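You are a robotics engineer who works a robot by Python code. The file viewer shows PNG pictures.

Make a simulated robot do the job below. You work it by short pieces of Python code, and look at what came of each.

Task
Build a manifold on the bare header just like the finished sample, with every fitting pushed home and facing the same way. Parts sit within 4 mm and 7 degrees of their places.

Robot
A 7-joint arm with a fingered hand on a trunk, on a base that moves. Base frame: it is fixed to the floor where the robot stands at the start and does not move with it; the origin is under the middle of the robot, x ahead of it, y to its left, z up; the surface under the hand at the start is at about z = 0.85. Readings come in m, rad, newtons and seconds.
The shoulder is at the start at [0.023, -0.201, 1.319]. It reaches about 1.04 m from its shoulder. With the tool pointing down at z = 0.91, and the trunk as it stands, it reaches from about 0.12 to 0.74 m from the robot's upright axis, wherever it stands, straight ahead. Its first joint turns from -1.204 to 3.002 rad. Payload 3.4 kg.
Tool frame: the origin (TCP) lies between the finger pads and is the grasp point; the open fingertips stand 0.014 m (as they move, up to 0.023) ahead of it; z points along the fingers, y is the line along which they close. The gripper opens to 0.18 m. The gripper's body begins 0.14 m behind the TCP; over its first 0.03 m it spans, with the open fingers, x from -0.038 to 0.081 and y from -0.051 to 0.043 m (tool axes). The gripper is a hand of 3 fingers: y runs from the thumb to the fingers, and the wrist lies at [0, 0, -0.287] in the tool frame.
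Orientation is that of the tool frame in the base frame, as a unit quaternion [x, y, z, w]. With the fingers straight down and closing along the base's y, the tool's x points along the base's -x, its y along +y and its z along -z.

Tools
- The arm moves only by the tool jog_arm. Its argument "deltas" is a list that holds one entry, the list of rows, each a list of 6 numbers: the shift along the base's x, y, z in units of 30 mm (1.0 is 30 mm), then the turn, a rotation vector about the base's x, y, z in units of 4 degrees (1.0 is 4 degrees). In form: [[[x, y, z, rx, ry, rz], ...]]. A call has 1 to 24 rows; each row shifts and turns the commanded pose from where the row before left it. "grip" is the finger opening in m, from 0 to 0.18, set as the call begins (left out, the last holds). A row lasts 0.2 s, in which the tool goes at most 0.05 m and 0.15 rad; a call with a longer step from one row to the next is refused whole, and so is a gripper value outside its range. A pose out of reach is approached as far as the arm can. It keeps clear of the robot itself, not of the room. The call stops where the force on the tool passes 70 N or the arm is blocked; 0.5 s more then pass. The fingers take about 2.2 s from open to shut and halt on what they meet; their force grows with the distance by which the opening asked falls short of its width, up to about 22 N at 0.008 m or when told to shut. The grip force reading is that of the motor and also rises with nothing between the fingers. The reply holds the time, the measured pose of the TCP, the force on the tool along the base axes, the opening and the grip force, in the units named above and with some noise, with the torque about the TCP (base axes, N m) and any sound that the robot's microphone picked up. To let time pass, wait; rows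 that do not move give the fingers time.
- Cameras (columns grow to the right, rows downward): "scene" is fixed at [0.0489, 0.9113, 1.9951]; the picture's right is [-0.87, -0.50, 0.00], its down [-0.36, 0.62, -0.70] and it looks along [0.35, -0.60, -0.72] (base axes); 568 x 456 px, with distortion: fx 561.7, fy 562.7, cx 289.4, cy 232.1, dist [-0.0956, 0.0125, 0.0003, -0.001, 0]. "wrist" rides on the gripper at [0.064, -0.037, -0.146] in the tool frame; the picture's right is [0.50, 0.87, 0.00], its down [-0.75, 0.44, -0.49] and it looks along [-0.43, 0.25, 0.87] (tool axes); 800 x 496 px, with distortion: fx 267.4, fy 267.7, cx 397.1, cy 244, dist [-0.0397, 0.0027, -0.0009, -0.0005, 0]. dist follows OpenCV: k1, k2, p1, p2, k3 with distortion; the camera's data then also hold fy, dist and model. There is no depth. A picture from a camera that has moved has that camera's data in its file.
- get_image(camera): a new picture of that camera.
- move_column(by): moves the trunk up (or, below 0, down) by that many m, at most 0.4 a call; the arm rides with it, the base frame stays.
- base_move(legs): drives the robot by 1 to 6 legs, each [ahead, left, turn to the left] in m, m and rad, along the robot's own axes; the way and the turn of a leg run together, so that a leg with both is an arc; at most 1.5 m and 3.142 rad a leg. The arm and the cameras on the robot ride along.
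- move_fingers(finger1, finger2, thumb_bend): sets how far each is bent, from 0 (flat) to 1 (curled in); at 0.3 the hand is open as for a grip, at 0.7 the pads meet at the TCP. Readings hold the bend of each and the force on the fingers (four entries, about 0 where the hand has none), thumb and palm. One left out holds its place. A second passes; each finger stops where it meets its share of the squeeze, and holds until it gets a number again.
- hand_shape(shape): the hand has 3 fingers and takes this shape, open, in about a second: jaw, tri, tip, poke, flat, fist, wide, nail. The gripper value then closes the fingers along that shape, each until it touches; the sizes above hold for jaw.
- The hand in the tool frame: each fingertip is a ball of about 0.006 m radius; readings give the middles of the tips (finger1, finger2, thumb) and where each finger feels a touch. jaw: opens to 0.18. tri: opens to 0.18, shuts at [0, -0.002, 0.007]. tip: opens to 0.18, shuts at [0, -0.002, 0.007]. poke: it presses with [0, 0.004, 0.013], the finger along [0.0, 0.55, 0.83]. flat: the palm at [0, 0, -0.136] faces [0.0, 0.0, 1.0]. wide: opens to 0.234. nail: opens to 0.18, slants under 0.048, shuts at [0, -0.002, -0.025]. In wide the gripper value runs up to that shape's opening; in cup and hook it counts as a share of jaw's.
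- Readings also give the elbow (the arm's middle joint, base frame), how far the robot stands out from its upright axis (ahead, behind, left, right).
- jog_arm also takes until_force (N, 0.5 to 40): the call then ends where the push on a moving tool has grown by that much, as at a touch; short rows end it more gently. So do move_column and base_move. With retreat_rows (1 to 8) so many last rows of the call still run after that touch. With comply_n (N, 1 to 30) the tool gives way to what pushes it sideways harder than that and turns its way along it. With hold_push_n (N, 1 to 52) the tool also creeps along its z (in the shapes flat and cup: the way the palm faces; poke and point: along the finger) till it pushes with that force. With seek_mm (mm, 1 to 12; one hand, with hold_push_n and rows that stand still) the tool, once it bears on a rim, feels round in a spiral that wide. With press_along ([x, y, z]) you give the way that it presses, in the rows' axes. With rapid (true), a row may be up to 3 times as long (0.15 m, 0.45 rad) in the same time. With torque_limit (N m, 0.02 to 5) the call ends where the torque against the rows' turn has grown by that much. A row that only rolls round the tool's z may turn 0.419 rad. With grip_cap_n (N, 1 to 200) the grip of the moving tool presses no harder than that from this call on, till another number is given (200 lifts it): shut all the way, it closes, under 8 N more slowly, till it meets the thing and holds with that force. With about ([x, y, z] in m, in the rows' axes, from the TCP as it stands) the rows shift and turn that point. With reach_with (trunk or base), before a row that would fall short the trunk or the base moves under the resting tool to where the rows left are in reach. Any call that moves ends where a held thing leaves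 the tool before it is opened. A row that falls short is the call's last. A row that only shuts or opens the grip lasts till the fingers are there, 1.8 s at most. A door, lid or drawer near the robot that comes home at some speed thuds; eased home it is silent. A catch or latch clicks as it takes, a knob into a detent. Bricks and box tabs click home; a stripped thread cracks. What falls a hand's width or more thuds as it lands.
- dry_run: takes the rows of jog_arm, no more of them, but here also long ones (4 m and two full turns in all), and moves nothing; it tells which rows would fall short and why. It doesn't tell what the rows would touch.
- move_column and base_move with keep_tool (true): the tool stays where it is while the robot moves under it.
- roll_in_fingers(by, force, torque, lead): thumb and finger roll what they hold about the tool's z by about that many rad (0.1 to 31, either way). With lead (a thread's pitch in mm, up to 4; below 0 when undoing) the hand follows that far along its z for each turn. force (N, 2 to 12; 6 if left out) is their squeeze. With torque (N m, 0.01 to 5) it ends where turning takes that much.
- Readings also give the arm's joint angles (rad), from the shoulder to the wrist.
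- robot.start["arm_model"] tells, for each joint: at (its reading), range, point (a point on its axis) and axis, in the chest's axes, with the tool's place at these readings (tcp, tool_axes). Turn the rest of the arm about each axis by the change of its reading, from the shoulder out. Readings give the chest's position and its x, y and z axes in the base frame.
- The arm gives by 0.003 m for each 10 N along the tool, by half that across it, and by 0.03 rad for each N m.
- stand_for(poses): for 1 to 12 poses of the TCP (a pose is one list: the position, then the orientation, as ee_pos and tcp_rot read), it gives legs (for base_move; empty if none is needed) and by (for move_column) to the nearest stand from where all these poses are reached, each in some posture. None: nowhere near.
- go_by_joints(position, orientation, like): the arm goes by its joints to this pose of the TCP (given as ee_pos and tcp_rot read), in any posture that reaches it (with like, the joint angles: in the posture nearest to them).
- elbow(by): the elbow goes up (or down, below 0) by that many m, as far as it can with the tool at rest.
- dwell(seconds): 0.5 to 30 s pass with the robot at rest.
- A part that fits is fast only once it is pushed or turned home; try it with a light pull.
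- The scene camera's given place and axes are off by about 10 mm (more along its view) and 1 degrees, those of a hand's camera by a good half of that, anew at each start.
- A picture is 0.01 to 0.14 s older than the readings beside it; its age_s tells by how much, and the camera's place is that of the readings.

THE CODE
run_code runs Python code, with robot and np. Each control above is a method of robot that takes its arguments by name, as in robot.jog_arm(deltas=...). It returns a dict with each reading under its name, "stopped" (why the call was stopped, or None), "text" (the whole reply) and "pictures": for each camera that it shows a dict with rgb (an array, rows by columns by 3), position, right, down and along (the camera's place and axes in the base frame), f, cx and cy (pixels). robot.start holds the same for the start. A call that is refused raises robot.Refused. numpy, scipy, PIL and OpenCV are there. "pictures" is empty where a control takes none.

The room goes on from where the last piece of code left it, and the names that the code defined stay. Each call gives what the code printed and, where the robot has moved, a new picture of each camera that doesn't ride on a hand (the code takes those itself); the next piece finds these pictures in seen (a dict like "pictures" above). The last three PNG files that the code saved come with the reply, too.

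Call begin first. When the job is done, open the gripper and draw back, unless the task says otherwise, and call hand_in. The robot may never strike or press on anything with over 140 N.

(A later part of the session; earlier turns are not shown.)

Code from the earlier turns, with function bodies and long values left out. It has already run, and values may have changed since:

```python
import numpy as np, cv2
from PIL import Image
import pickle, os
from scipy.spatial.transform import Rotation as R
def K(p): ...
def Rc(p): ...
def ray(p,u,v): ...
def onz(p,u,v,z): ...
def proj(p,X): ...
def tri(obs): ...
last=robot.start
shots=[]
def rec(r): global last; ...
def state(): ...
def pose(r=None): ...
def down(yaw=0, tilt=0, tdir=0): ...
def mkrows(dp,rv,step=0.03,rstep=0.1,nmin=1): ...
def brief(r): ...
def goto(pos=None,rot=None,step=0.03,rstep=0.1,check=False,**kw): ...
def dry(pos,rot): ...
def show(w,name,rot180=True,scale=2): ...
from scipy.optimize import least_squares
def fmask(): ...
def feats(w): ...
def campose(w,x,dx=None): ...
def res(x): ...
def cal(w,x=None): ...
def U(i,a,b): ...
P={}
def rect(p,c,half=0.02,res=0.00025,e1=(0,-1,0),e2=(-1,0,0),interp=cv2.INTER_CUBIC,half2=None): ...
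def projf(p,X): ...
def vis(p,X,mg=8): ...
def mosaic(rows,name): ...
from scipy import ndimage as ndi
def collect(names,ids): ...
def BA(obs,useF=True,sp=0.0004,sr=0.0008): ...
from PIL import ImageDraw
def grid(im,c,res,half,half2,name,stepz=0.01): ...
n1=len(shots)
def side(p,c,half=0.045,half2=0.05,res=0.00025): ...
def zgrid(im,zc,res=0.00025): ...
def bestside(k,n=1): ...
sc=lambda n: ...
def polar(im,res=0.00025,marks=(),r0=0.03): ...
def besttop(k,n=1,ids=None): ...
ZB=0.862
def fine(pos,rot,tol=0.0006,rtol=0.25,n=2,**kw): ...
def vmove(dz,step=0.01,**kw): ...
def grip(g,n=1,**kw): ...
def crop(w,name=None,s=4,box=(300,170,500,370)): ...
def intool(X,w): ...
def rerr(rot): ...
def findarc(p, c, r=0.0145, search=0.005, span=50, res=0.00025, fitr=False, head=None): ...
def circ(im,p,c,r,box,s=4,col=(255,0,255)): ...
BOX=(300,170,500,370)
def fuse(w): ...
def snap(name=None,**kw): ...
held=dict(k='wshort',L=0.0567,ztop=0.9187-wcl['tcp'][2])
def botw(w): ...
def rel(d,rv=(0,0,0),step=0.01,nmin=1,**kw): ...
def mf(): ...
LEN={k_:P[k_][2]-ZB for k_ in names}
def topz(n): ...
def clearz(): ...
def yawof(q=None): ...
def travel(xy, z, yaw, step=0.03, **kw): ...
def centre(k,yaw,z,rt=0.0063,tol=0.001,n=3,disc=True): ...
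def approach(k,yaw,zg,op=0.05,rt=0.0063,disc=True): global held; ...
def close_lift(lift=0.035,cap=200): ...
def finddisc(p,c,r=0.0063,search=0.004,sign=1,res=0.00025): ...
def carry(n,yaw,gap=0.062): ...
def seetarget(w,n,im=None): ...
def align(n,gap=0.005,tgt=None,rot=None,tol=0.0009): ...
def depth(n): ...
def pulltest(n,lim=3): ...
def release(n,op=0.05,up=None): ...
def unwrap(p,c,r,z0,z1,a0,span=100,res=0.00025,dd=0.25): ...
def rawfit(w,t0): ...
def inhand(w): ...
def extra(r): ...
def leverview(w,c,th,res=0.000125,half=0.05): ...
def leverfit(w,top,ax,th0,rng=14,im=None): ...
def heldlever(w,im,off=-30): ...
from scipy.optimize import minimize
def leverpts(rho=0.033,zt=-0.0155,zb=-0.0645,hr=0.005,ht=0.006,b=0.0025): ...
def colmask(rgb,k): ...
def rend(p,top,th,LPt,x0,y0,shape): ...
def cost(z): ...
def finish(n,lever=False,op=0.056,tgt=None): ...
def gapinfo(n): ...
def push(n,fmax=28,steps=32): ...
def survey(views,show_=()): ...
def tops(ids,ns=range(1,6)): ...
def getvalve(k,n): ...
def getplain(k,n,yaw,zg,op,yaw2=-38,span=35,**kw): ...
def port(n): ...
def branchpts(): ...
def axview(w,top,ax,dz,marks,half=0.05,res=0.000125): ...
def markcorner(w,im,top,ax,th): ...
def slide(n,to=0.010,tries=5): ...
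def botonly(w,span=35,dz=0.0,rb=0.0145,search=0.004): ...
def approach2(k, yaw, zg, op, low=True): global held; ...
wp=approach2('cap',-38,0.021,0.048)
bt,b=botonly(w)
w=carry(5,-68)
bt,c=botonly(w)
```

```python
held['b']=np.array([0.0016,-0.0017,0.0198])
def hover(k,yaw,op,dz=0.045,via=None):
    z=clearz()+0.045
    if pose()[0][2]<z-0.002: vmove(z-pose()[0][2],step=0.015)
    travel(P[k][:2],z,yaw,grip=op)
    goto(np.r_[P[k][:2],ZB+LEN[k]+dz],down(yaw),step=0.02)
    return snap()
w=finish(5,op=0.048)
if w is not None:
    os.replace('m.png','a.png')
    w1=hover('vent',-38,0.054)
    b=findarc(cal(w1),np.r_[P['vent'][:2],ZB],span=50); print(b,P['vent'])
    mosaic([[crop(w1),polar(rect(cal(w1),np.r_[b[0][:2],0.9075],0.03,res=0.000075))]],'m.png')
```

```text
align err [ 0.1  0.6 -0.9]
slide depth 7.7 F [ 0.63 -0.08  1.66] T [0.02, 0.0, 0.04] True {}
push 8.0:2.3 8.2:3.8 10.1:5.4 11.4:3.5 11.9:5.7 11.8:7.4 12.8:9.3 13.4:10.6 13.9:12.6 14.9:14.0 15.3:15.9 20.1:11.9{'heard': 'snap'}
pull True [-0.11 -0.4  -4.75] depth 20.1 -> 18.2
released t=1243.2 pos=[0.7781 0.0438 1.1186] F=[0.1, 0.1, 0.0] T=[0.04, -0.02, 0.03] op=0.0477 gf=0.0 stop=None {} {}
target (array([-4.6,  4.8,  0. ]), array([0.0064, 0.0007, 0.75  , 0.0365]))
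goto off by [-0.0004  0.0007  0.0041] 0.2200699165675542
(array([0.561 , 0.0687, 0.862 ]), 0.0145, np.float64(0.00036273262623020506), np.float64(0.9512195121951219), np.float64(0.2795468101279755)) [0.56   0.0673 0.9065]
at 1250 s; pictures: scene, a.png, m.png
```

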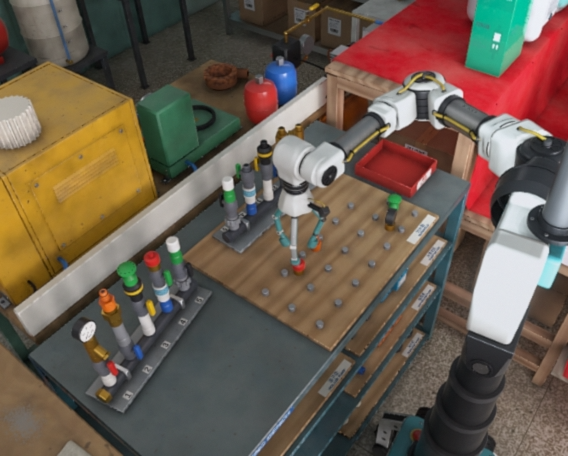

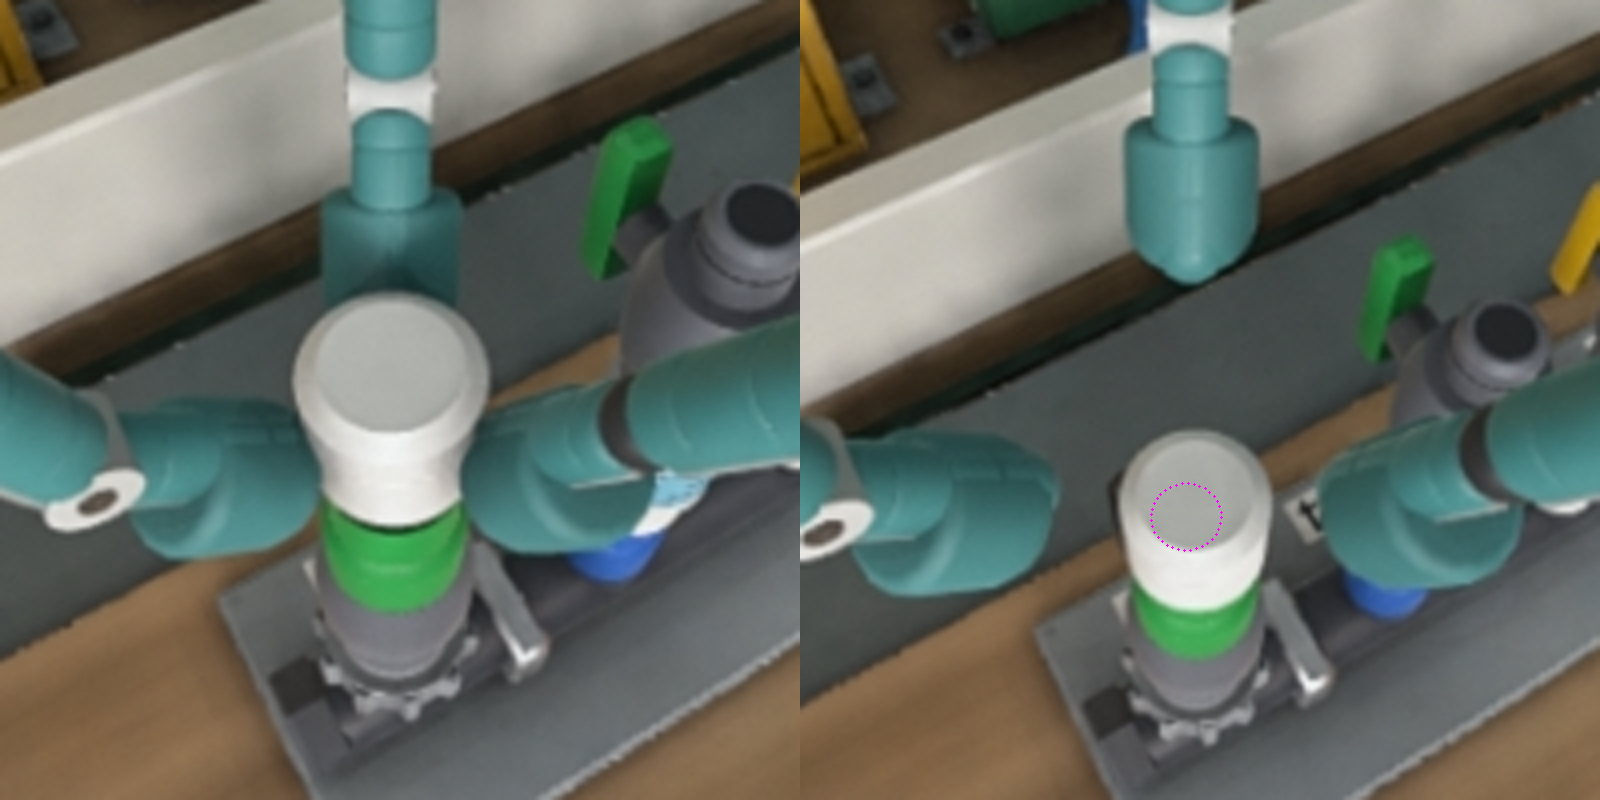

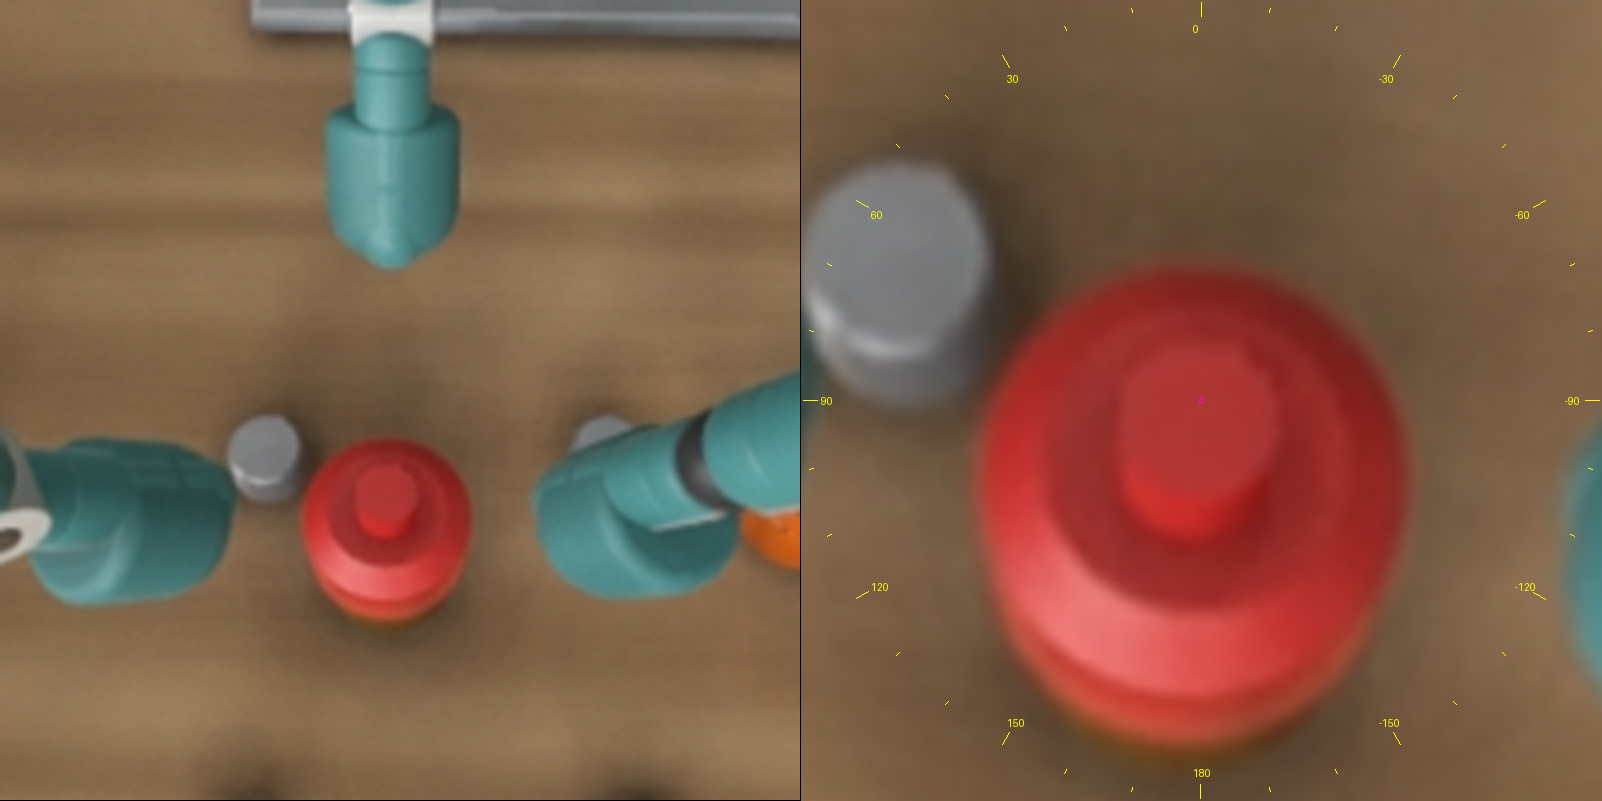

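```python
P['vent']=np.array([0.5597,0.0688,0.9075])
wp=approach2('vent',-38,0.033,0.054)
bt,a=botonly(wp,span=35,search=0.002); print('expected',intool(np.r_[P['vent'][:2],ZB],wp)*1000)
w=close_lift(); bt,b=botonly(w,search=0.003); held['b']=bt
w=carry(4,-58); bt,c=botonly(w,search=0.002); f=seetarget(w,4,c)
mosaic([[a,b,c]],'m.png')
```

```text
centre err [-0.1  0.4  2. ] [-0.  -0.1 -0.2]
 centre err [-0.1  0.8 -0.1] [-0.1 -0.1 -0.2]
 centre err [ 0.4  1.8 -0.4] [-0.  -0.1 -0.1]
 centre err [-1.  -0.2  1. ] [0.3 0.2 0.4]
 centre err [0.  0.2 0.8] [ 0.2  0.1 -0.2]
bot [ 1.  -0.1 32.2] q [0.27 1.   0.24]
expected [ 0.219   0.2548 32.2295]
closed t=1259.5 pos=[0.5592 0.0687 0.8937] F=[0.5, 0.2, 0.0] T=[0.02, -0.02, 0.01] op=0.0312 gf=15.6 stop=None [13.1, 12.6, 0.0, 0.0, 13.5, 0.0] {}
lift t=1261.4 pos=[0.5586 0.0689 0.9144] F=[0.2, 0.5, -0.8] T=[0.02, 0.02, -0.05] op=0.0312 gf=21.8 stop=None {}
t=1262.9 pos=[0.5583 0.0695 0.9304] F=[-0.4, -0.3, -1.7] T=[-0.02, -0.01, 0.0] op=0.0312 gf=22.5 stop=None [21.4, 20.8, 0.0, 0.0, 20.9, 0.0] [-0.36, 0.54, -0.57] {}
bot [-0.4  0.8 32.2] q [0.11 1.   0.29]
bot [-0.3  0.1 32.2] q [0.4  0.93 0.29]
target (array([-0.1,  0.7,  0. ]), array([0.0064, 0.0002, 1.    , 0.3039]))
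at 1270 s; pictures: scene
```

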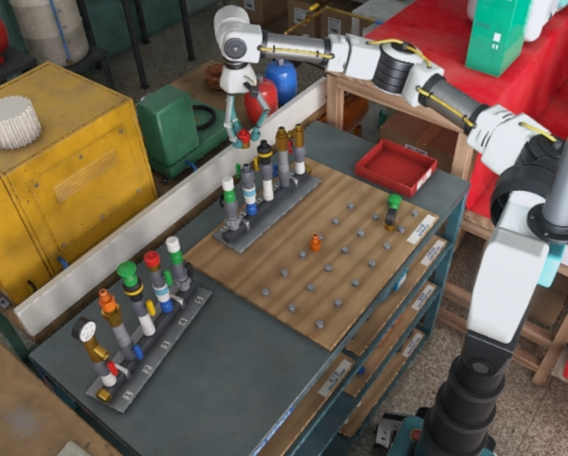

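```python
mosaic([[b,c]],'m.png')
```

```text
at 1270 s; pictures: m.png
```

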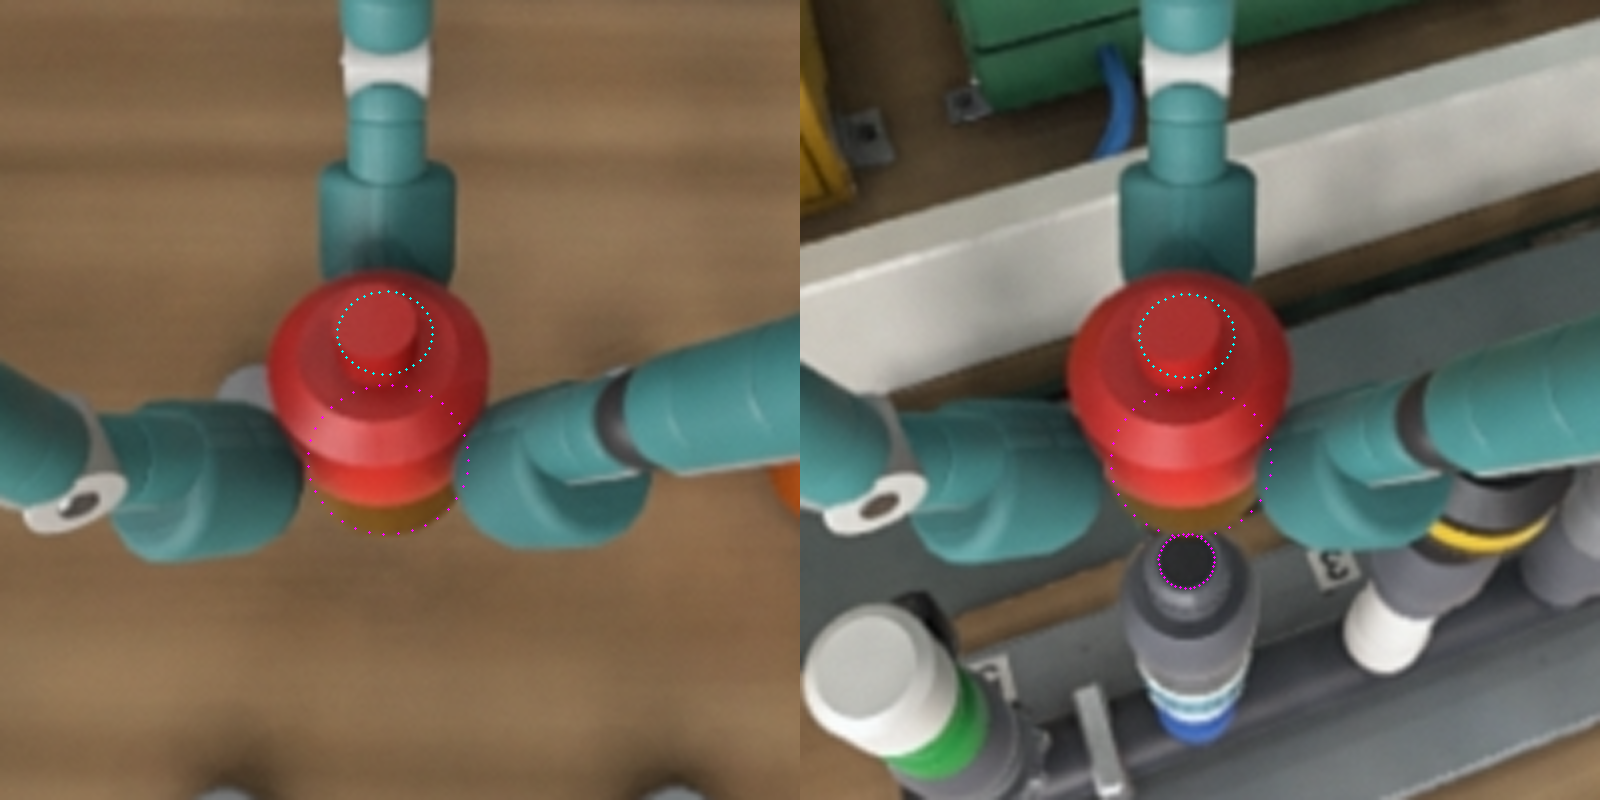

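```python
held['b']=np.array([-0.0006,0.001,0.0322])
w=finish(4,op=0.052)
if w is not None:
    os.replace('m.png','a.png')
    P['gauge']=np.array([0.4115,-0.1965,0.928])
    z=clearz()+0.045
    if pose()[0][2]<z-0.002: vmove(z-pose()[0][2],step=0.015)
    travel([0.6,-0.15],z,-30,grip=0.12)
    travel([0.485,-0.196],1.0,-30); g0=snap()
    travel([0.43,-0.20],0.99,60); g1=snap()
    travel([0.42,-0.2],0.99,-120); g2=snap()
    print(last['joint angles'])
    mosaic([[polar(rect(cal(g0),np.r_[P['gauge'][:2],0.905],0.04,res=0.0001)),crop(g1)],[crop(g2),zgrid(side(cal(shots[19]),np.r_[P['gauge'][:2],0.9],half=0.05,res=0.000125),0.9,res=0.000125)]],'m.png')
```

```text
align err [ 0.4 -0.2  0.4]
slide depth 9.5 F [ 0.4  -0.14 -0.6 ] T [0.01, -0.05, -0.04] False {}
push 10.3:-0.4 12.4:-0.6 14.8:-0.3 14.9:-1.0 15.3:0.4 17.0:4.2{'heard': 'snap'} 17.2:6.2 17.3:8.0
pull True [-0.42 -0.05 -3.4 ] depth 17.3 -> 16.7
released t=1302.5 pos=[ 0.7666 -0.0295  1.1464] F=[0.5, -0.3, -0.4] T=[0.02, 0.03, -0.01] op=0.0506 gf=0.1 stop=None {} {}
target (array([-5. , -0.6,  0. ]), array([0.0065, 0.0009, 0.75  , 0.0264]))
[1.084, 1.489, -1.227, 2.41, 1.433, -1.504, 1.443]
at 1320 s; pictures: scene, a.png, m.png
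```

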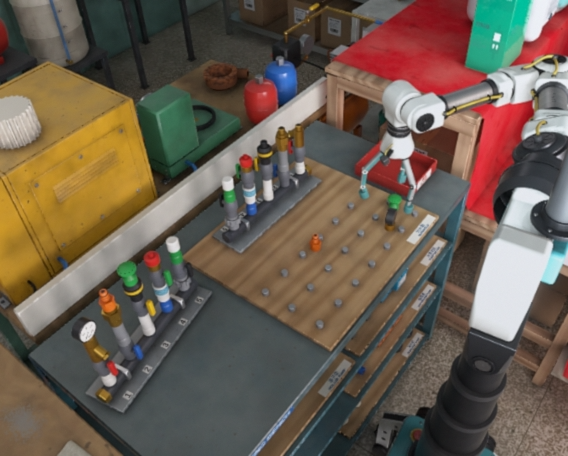

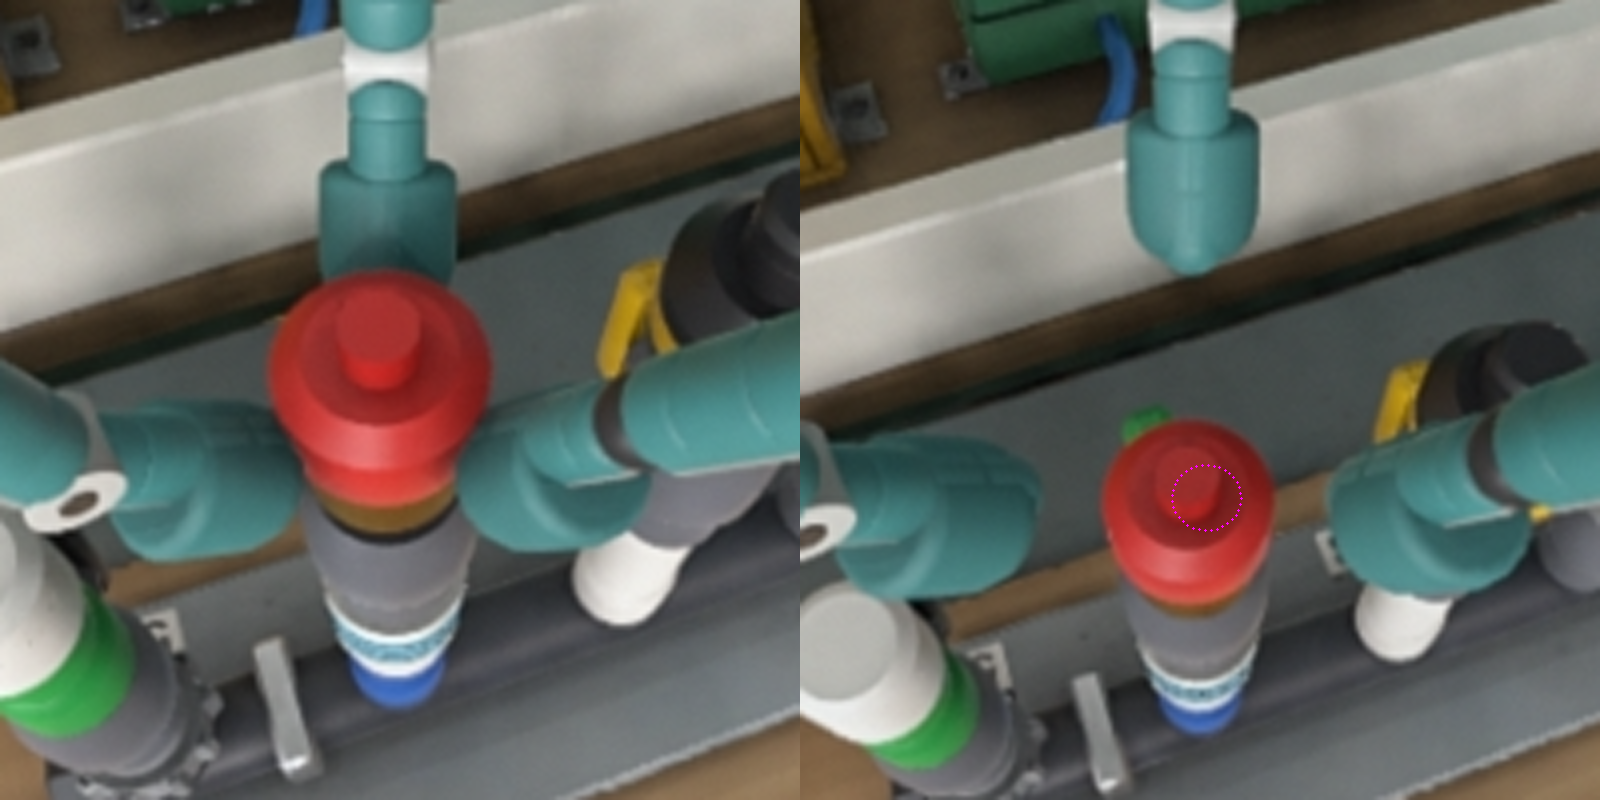

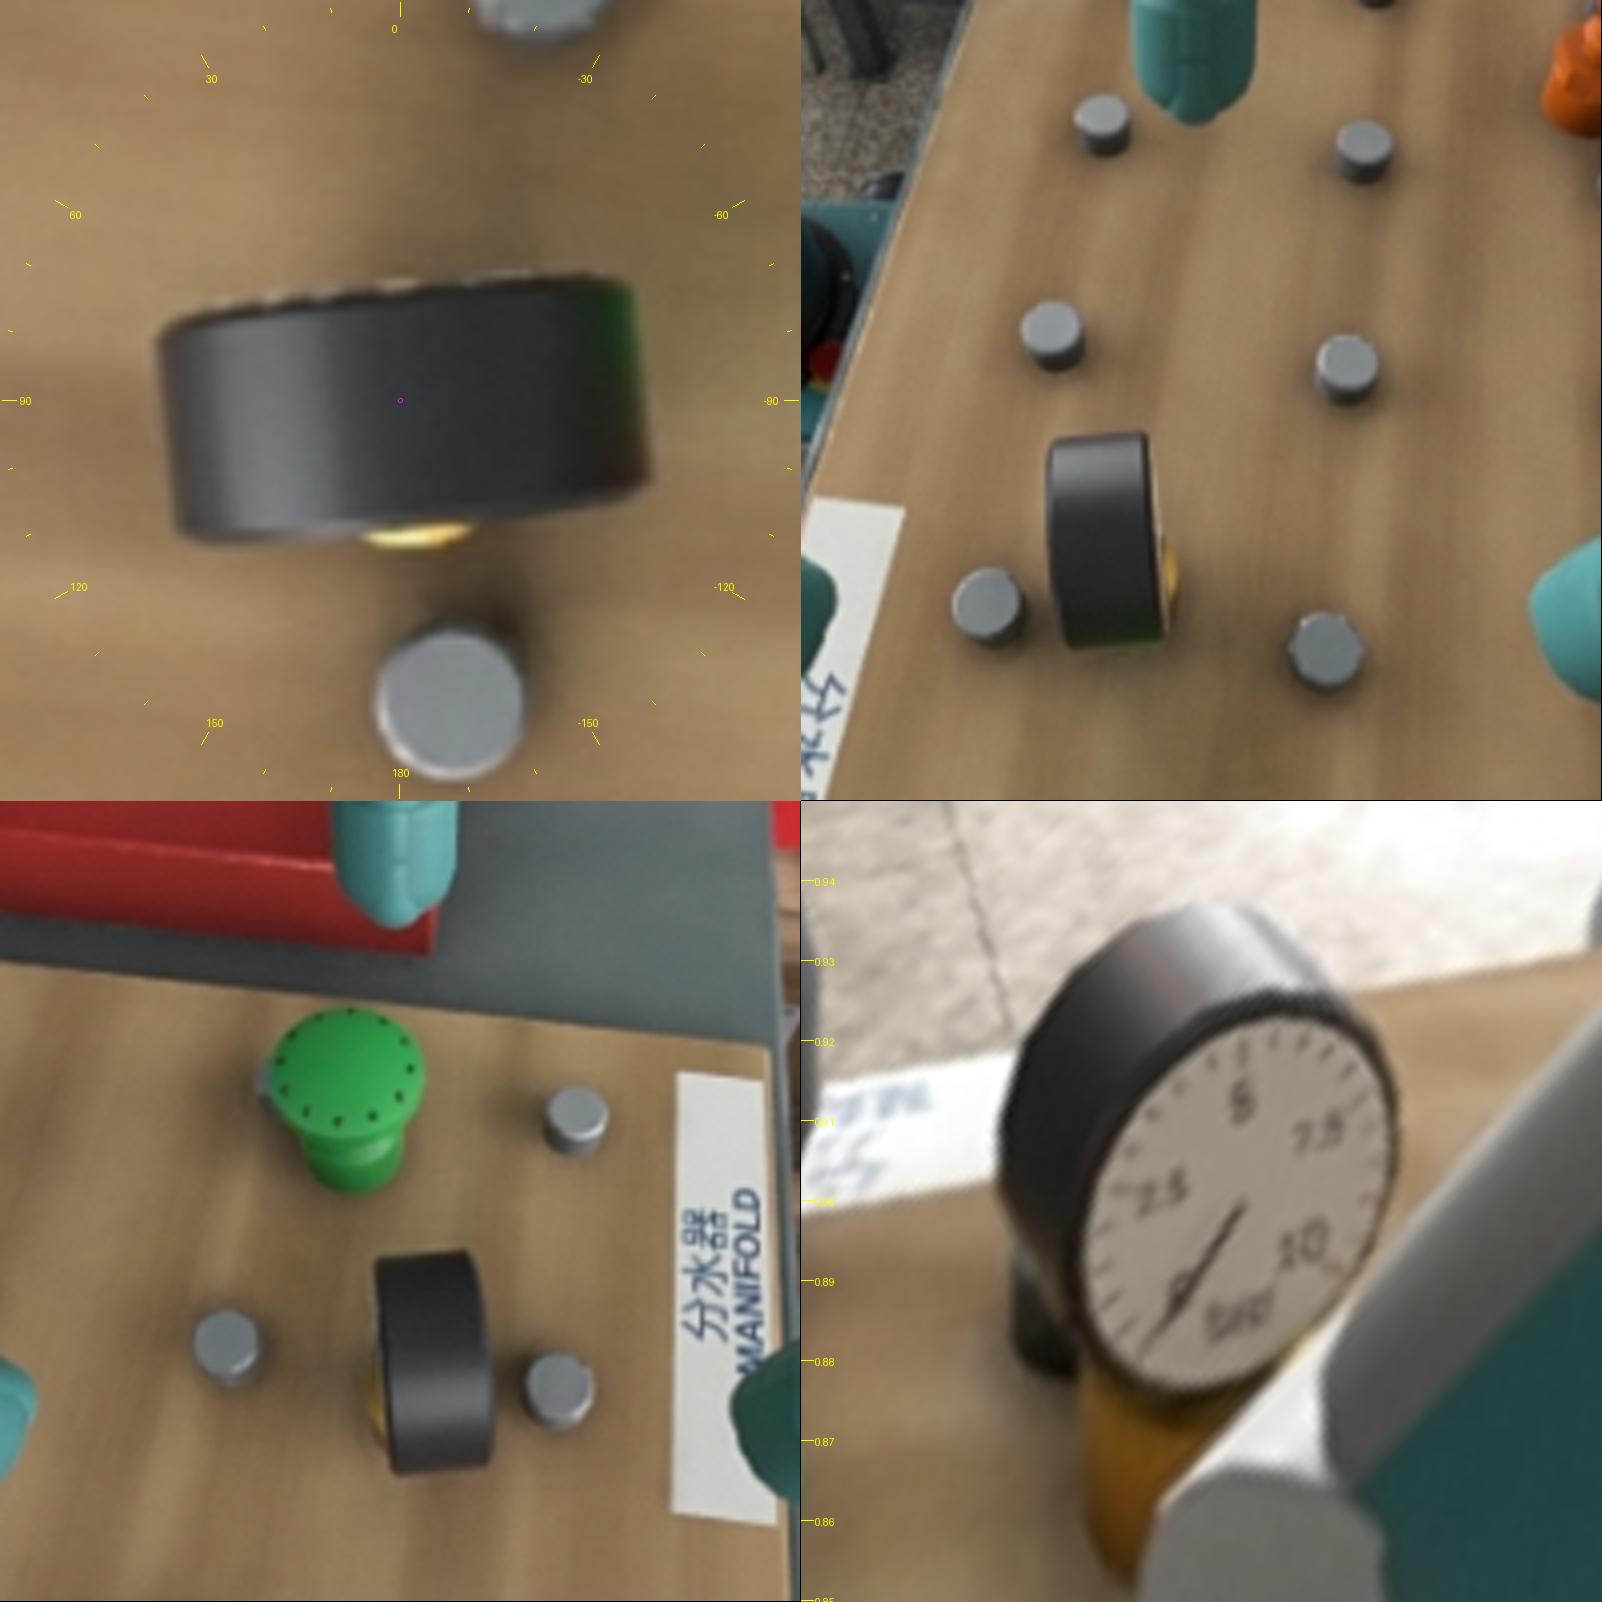

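```python
ws=[w_ for w_ in shots if 0.026<w_['opening']<0.029]
w_=ws[-1]; q=R.from_quat(w_['quat']); print(w_['opening'],w_['tips'])
ims=[]
for d in ([0.866,0.5,0],[0,-1,0]):
    e1=q.apply(d); e2=q.apply([0,0,1])
    im=rect(cal(w_),w_['tcp']+e1*0.035+e2*(-0.025),0.05,0.000125,e1,e2)
    I=Image.fromarray(im);D=ImageDraw.Draw(I)
    for r_ in range(0,81,10):
        x_=400+(r_-35)*8; D.line([(x_,0),(x_,800)],fill=(255,255,0)); D.text((x_+2,2),str(r_),fill=(255,255,0))
    for z_ in range(-70,21,10):
        y_=400+(z_+25)*8; D.line([(0,y_),(800,y_)],fill=(255,255,0)); D.text((2,y_+2),str(z_),fill=(255,255,0))
    ims.append(np.array(I))
mosaic([ims],'m.png')
im=[zgrid(side(cal(shots[i]),c_,half=0.05,res=0.000125),c_[2],res=0.000125) for i,c_ in ((4,np.r_[sc(3)[:2],1.1]),(4,np.r_[sc(2)[:2],1.1]))]
mosaic([im],'b.png')
```

```text
0.0271 [[0.016, 0.009, 0.0072], [-0.0128, 0.0082, 0.0065], [0.0002, -0.0192, 0.0062]]
at 1320 s; pictures: m.png, b.png
```

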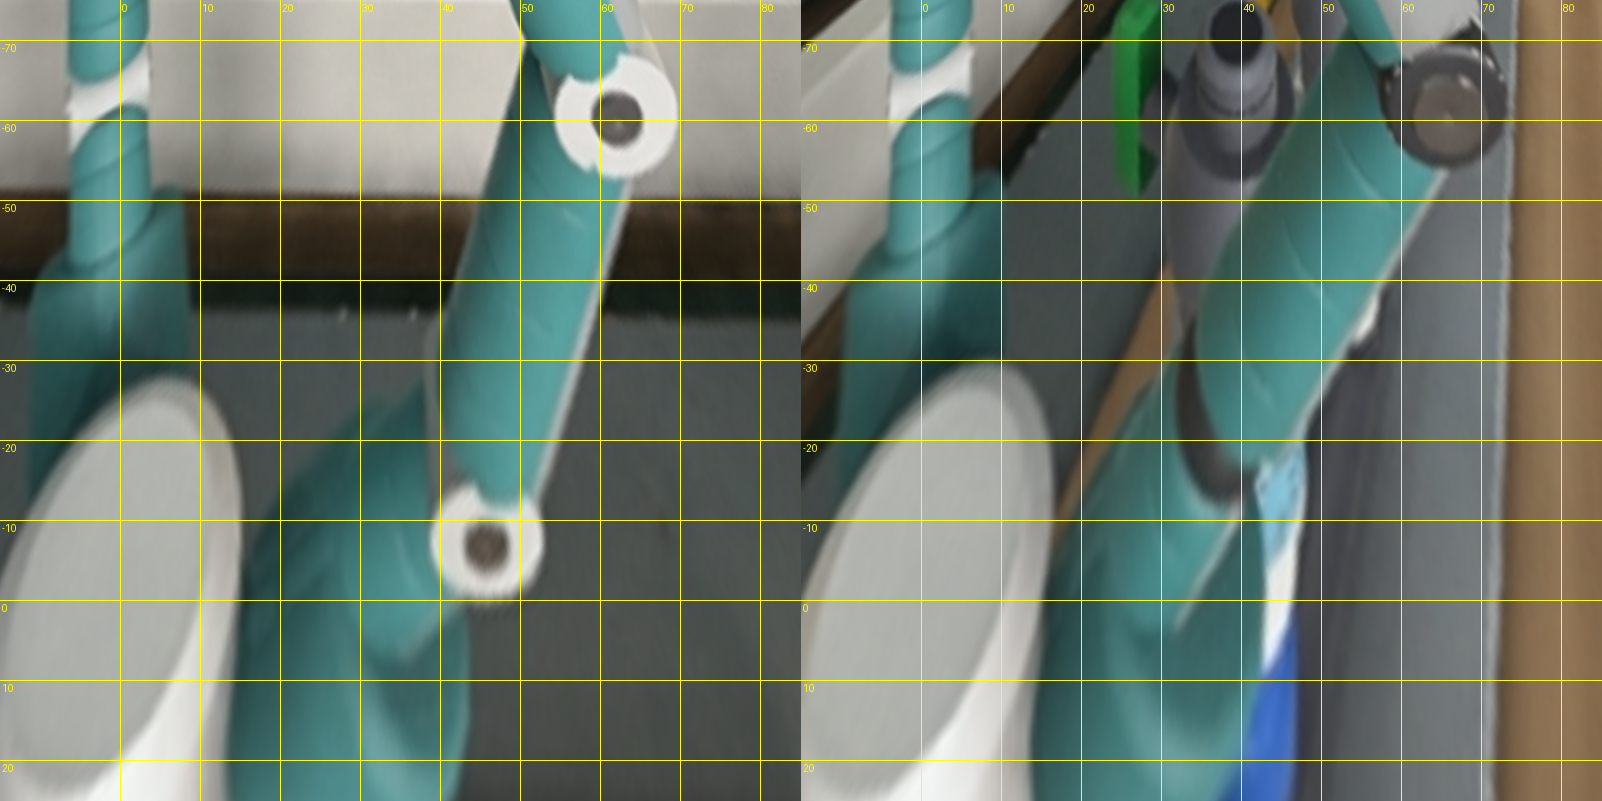

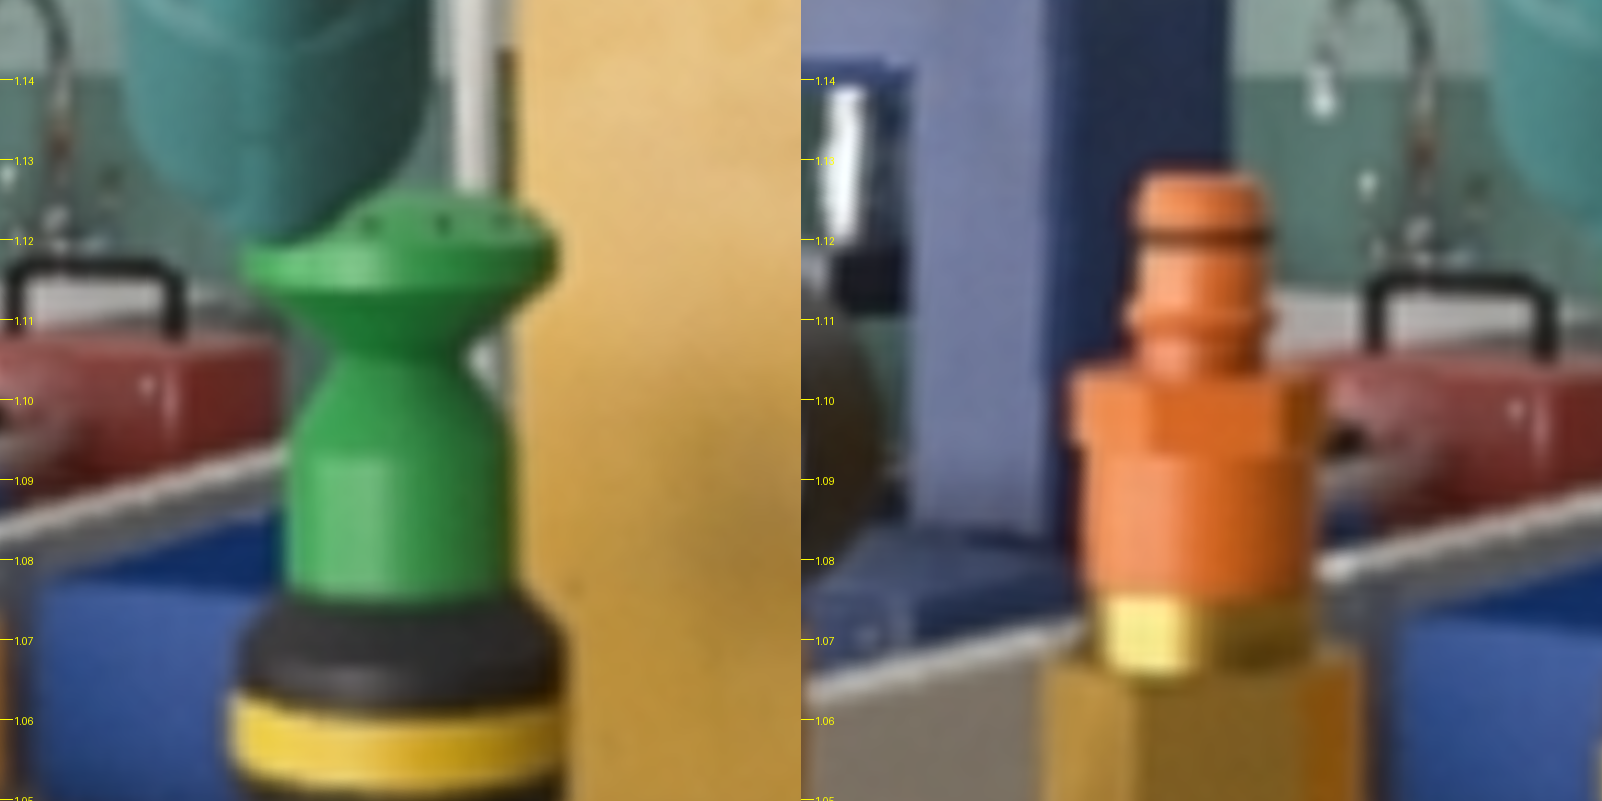

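```python
P['sprk']=np.array([0.433,-0.2735,0.908])
travel(P['sprk'][:2],0.99,15,grip=0.056)
goto(np.r_[P['sprk'][:2],0.955],down(15),step=0.02); w1=snap()
def holes(w,c,z):
    res=0.0001; im=rect(cal(w),np.r_[c[:2],z],0.03,res); g=im[...,1].astype(float)
    d=ndi.gaussian_filter(g,12)-ndi.gaussian_filter(g,4)
    green=ndi.binary_erosion(ndi.binary_fill_holes((im[...,1].astype(int)-im[...,0])>25),iterations=6)
    pk=(d==ndi.maximum_filter(d,31))&(d>8)&green
    yy,xx=np.nonzero(pk); X=np.c_[c[0]-(yy-300)*res,c[1]-(xx-300)*res]
    s=least_squares(lambda z_:np.linalg.norm(X-z_[:2],axis=1)-z_[2],[c[0],c[1],0.017],loss='soft_l1',f_scale=0.0003).x
    ok=np.abs(np.linalg.norm(X-s[:2],axis=1)-s[2])<0.0008
    a=np.arctan2(*(X[ok]-s[:2]).T[::-1]); ph=np.degrees(np.angle(np.exp(12j*a).mean()))/12
    return s,ok.sum(),ph
for w_ in (w1,g2,shots[n1+6],shots[n1+7]): print(holes(w_,P['sprk'],0.905))
print(findarc(cal(w1),np.r_[P['sprk'][:2],ZB],span=40),findarc(cal(g2),np.r_[P['sprk'][:2],ZB],span=50))
mosaic([[crop(w1),polar(rect(cal(w1),np.r_[P['sprk'][:2],0.905],0.04,res=0.0001))]],'m.png')
```

```text
(array([ 0.4336, -0.2739,  0.0168]), np.int64(12), np.float64(-4.012026074096639))
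(array([ 0.4333, -0.2753,  0.0168]), np.int64(10), np.float64(-3.619626982193869))
(array([ 0.4326, -0.2745,  0.0166]), np.int64(12), np.float64(-3.6880119752159204))
(array([ 0.4323, -0.275 ,  0.0168]), np.int64(12), np.float64(-3.864330759678649))
(array([ 0.4334, -0.2741,  0.862 ]), 0.0145, np.float64(0.0001133107007569728), np.float64(1.0), np.float64(0.292047741642695)) (array([ 0.4335, -0.2749,  0.862 ]), 0.0145, np.float64(0.00021012053377908205), np.float64(1.0), np.float64(0.24604364935192466))
at 1328 s; pictures: scene, m.png
```

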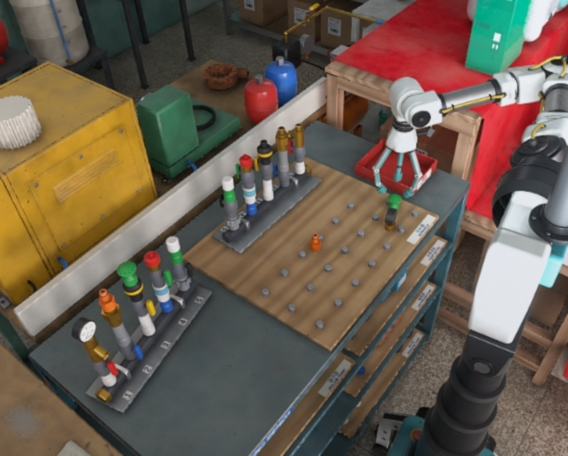

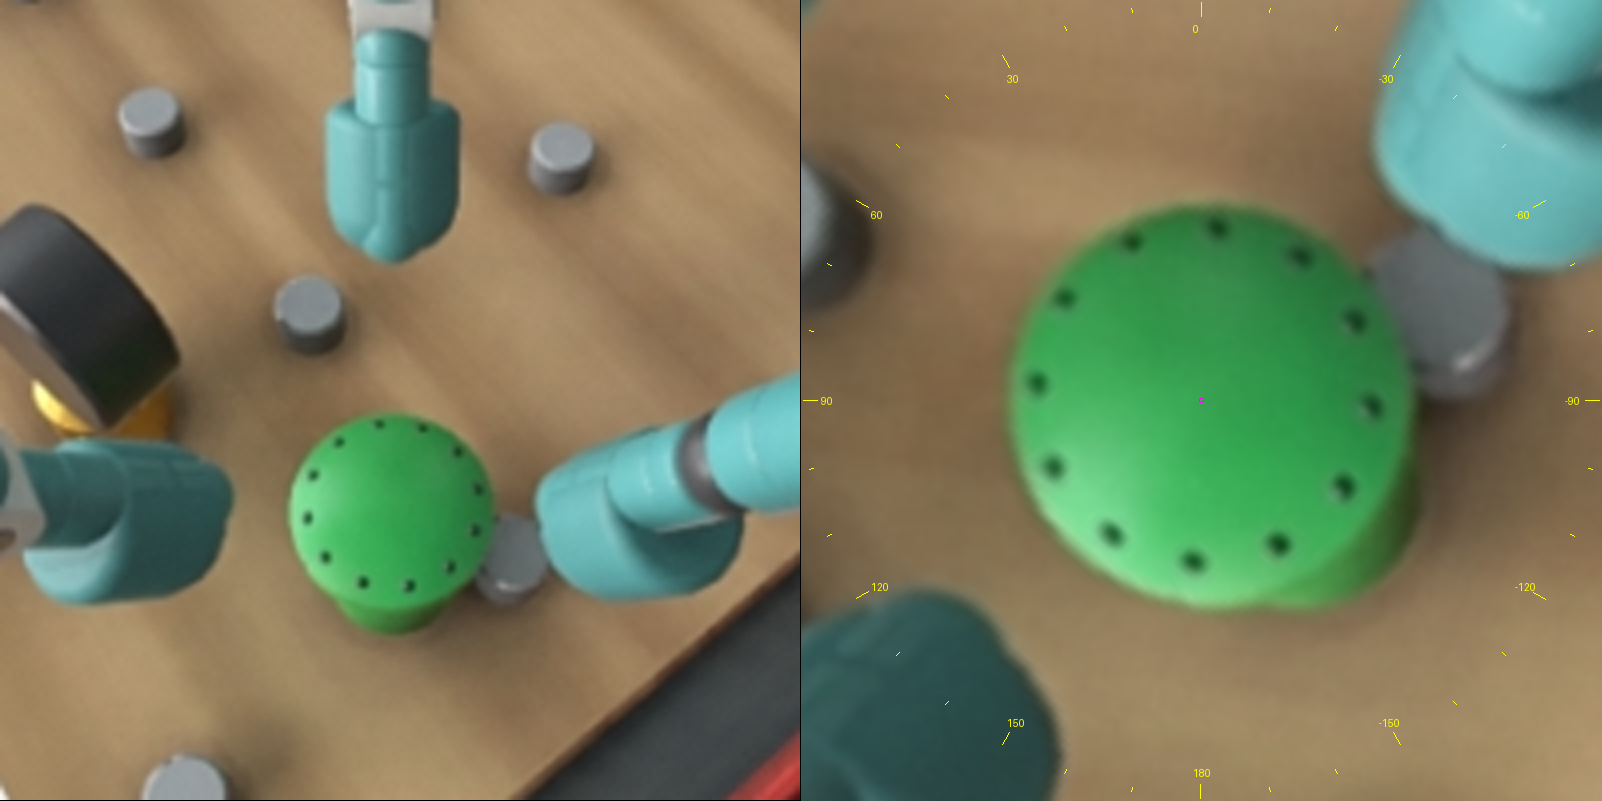

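```python
P['sprk']=np.array([0.4332,-0.2745,0.908])
vmove(0.035)
P['gauge']=np.array([0.4104,-0.1971,0.927]); LEN['gauge']=0.065
travel(P['gauge'][:2],0.99,-24,grip=0.064)
goto(np.r_[P['gauge'][:2],0.955],down(-24),step=0.02); w1=snap()
b=findarc(cal(w1),np.r_[P['gauge'][:2],ZB],span=45); print(b)
for i in (14,19,n1+7): print(i,findarc(cal(shots[i]),np.r_[P['gauge'][:2],ZB],span=50))
im=crop(w1); circ(im,cal(w1),b[0],0.0145,BOX)
def gaugeov(im,w,base,ax,th,col=(0,255,255),R_=0.0235,hz=0.042,ht=0.0105):
    Rt=R.align_vectors([ax],[[0,0,1]])[0]*R.from_euler('z',th,degrees=True)
    t=np.linspace(0,2*np.pi,48,endpoint=False)
    for s in(-1,1):
        X=base+Rt.apply(np.c_[s*ht+0*t,R_*np.cos(t),hz+R_*np.sin(t)])
        for u,v in projf(cal(w),X): cv2.circle(im,(int(round((799-u-BOX[0]+0.5)*4-0.5)),int(round((495-v-BOX[1]+0.5)*4-0.5))),1,col,-1)
gaugeov(im,w1,np.r_[P['gauge'][:2],ZB],np.array([0,0,1.]),6.2)
im2=crop(g1); gaugeov(im2,g1,np.r_[P['gauge'][:2],ZB],np.array([0,0,1.]),6.2)
mosaic([[im,im2]],'m.png')
```

```text
(array([ 0.4153, -0.1925,  0.862 ]), 0.0145, np.float64(0.0003570051737716446), np.float64(0.8780487804878049), np.float64(0.3121115827414))
14 (array([ 0.4102, -0.1971,  0.862 ]), 0.0145, np.float64(0.0003466518984652883), np.float64(1.0), np.float64(0.28648750264869205))
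19 (array([ 0.4077, -0.1978,  0.862 ]), 0.0145, np.float64(0.000537793633352723), np.float64(0.9024390243902439), np.float64(0.12350815445363557))
30 (array([ 0.4122, -0.1943,  0.862 ]), 0.0145, np.float64(0.00043601634675677125), np.float64(0.6829268292682927), np.float64(0.23079566138209906))
at 1333 s; pictures: scene, m.png
```

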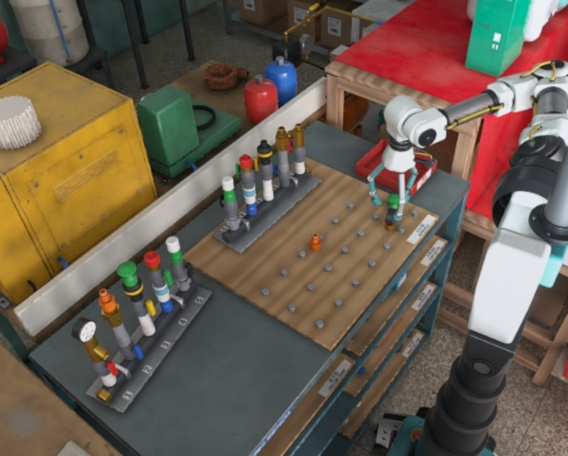

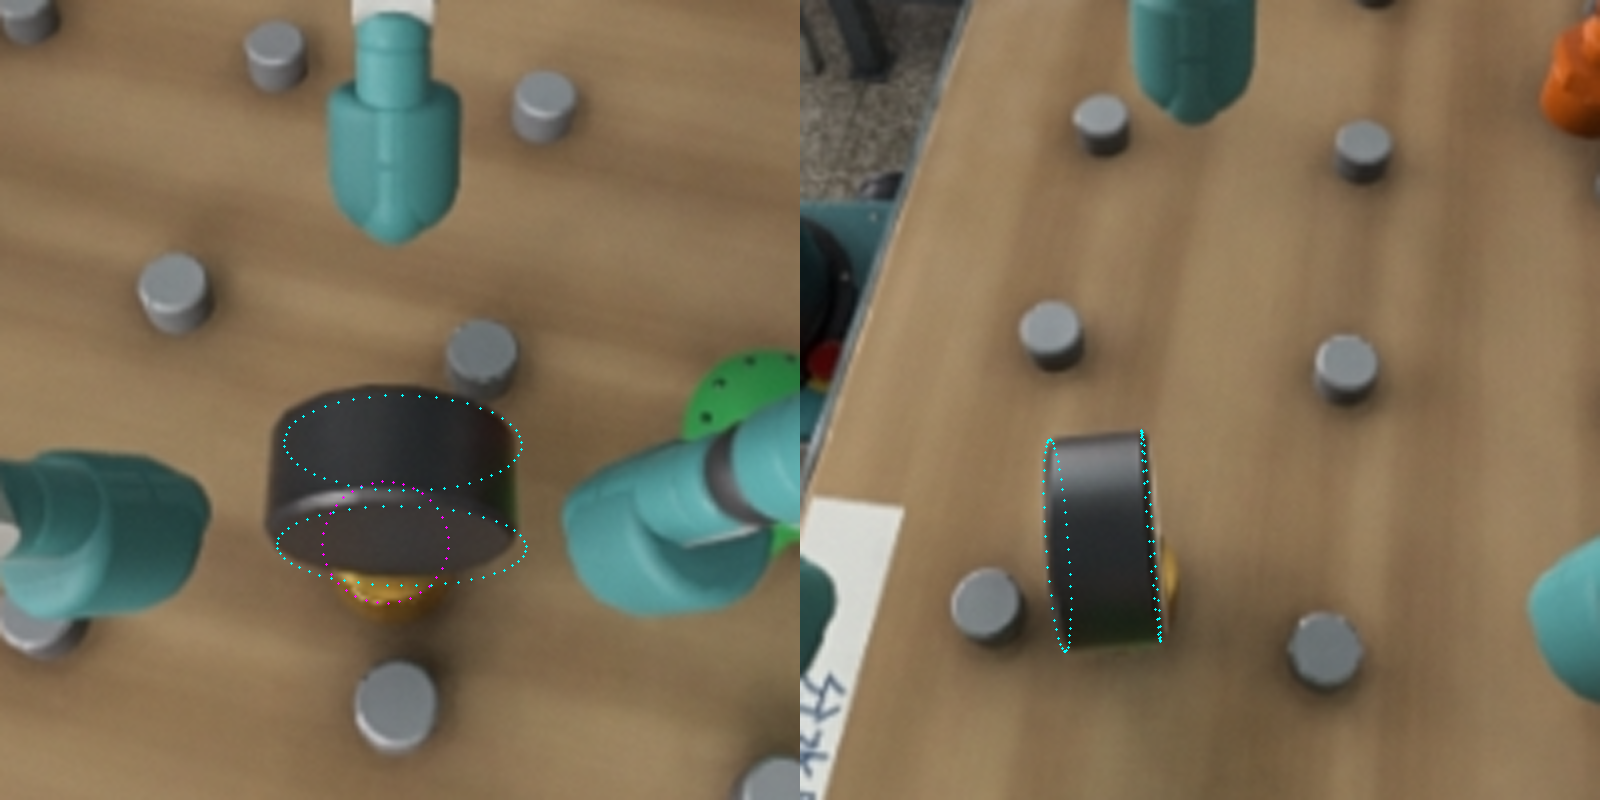

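```python
def dialpts(hz,R_,ht,b=0.001):
    t=np.linspace(0,2*np.pi,40,endpoint=False)
    return np.concatenate([np.c_[s*h+0*t,r*np.cos(t),hz+r*np.sin(t)] for s in(-1,1) for h,r in((ht,R_-b),(ht-b,R_))])
def grads(w):
    g=np.log(w['rgb'].astype(float)+15)
    return [ndi.gaussian_filter(g[...,i],0.7,order=(0,1)) for i in range(3)],[ndi.gaussian_filter(g[...,i],0.7,order=(1,0)) for i in range(3)]
def hullscore(p,G,X):
    h=cv2.convexHull(projf(p,X).astype(np.float32))[:,0].astype(float); h2=np.roll(h,-1,0); d=h2-h; l=np.linalg.norm(d,axis=1)+1e-9
    s=np.r_[0,np.cumsum(l)]; u=np.linspace(0,s[-1],120,endpoint=False); i=np.searchsorted(s,u,side='right')-1
    q=h[i]+d[i]*((u-s[i])/l[i])[:,None]; n=np.c_[d[i,1],-d[i,0]]/l[i][:,None]
    v=np.sqrt(sum((ndi.map_coordinates(G[0][c],[q[:,1],q[:,0]],order=1)*n[:,0]+ndi.map_coordinates(G[1][c],[q[:,1],q[:,0]],order=1)*n[:,1])**2 for c in range(3)))
    return v.mean()
V=[(cal(w_),grads(w_)) for w_ in (w1,g0,g1,g2,shots[14],shots[n1+6],shots[n1+7],shots[11])]
def cost(z):
    X=np.array([z[0]/1000,z[1]/1000,ZB])+R.from_euler('z',z[2],degrees=True).apply(dialpts(*(z[3:6]/1000)))
    return -sum(hullscore(p,G,X) for p,G in V)
z=np.array([411,-196,6.2,44,23.3,10.3])
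s=minimize(cost,z,method='Nelder-Mead',options=dict(initial_simplex=np.r_[[z],z+np.eye(6)*1.0],xatol=0.02,fatol=1e-5,maxiter=800)); print(s.x,s.fun)
GZ=s.x
ims=[]
for w_ in (w1,g2):
    im=crop(w_); gaugeov(im,w_,np.array([GZ[0]/1000,GZ[1]/1000,ZB]),np.array([0,0,1.]),GZ[2],R_=GZ[4]/1000,hz=GZ[3]/1000,ht=GZ[5]/1000); circ(im,cal(w_),np.array([GZ[0]/1000,GZ[1]/1000,ZB]),0.0145,BOX); ims.append(im)
mosaic([ims],'m.png')
```

```text
[ 410.9691 -197.0037    5.716    45.0359   23.2154   10.4733] -2.494161266646962
at 1333 s; pictures: m.png
```

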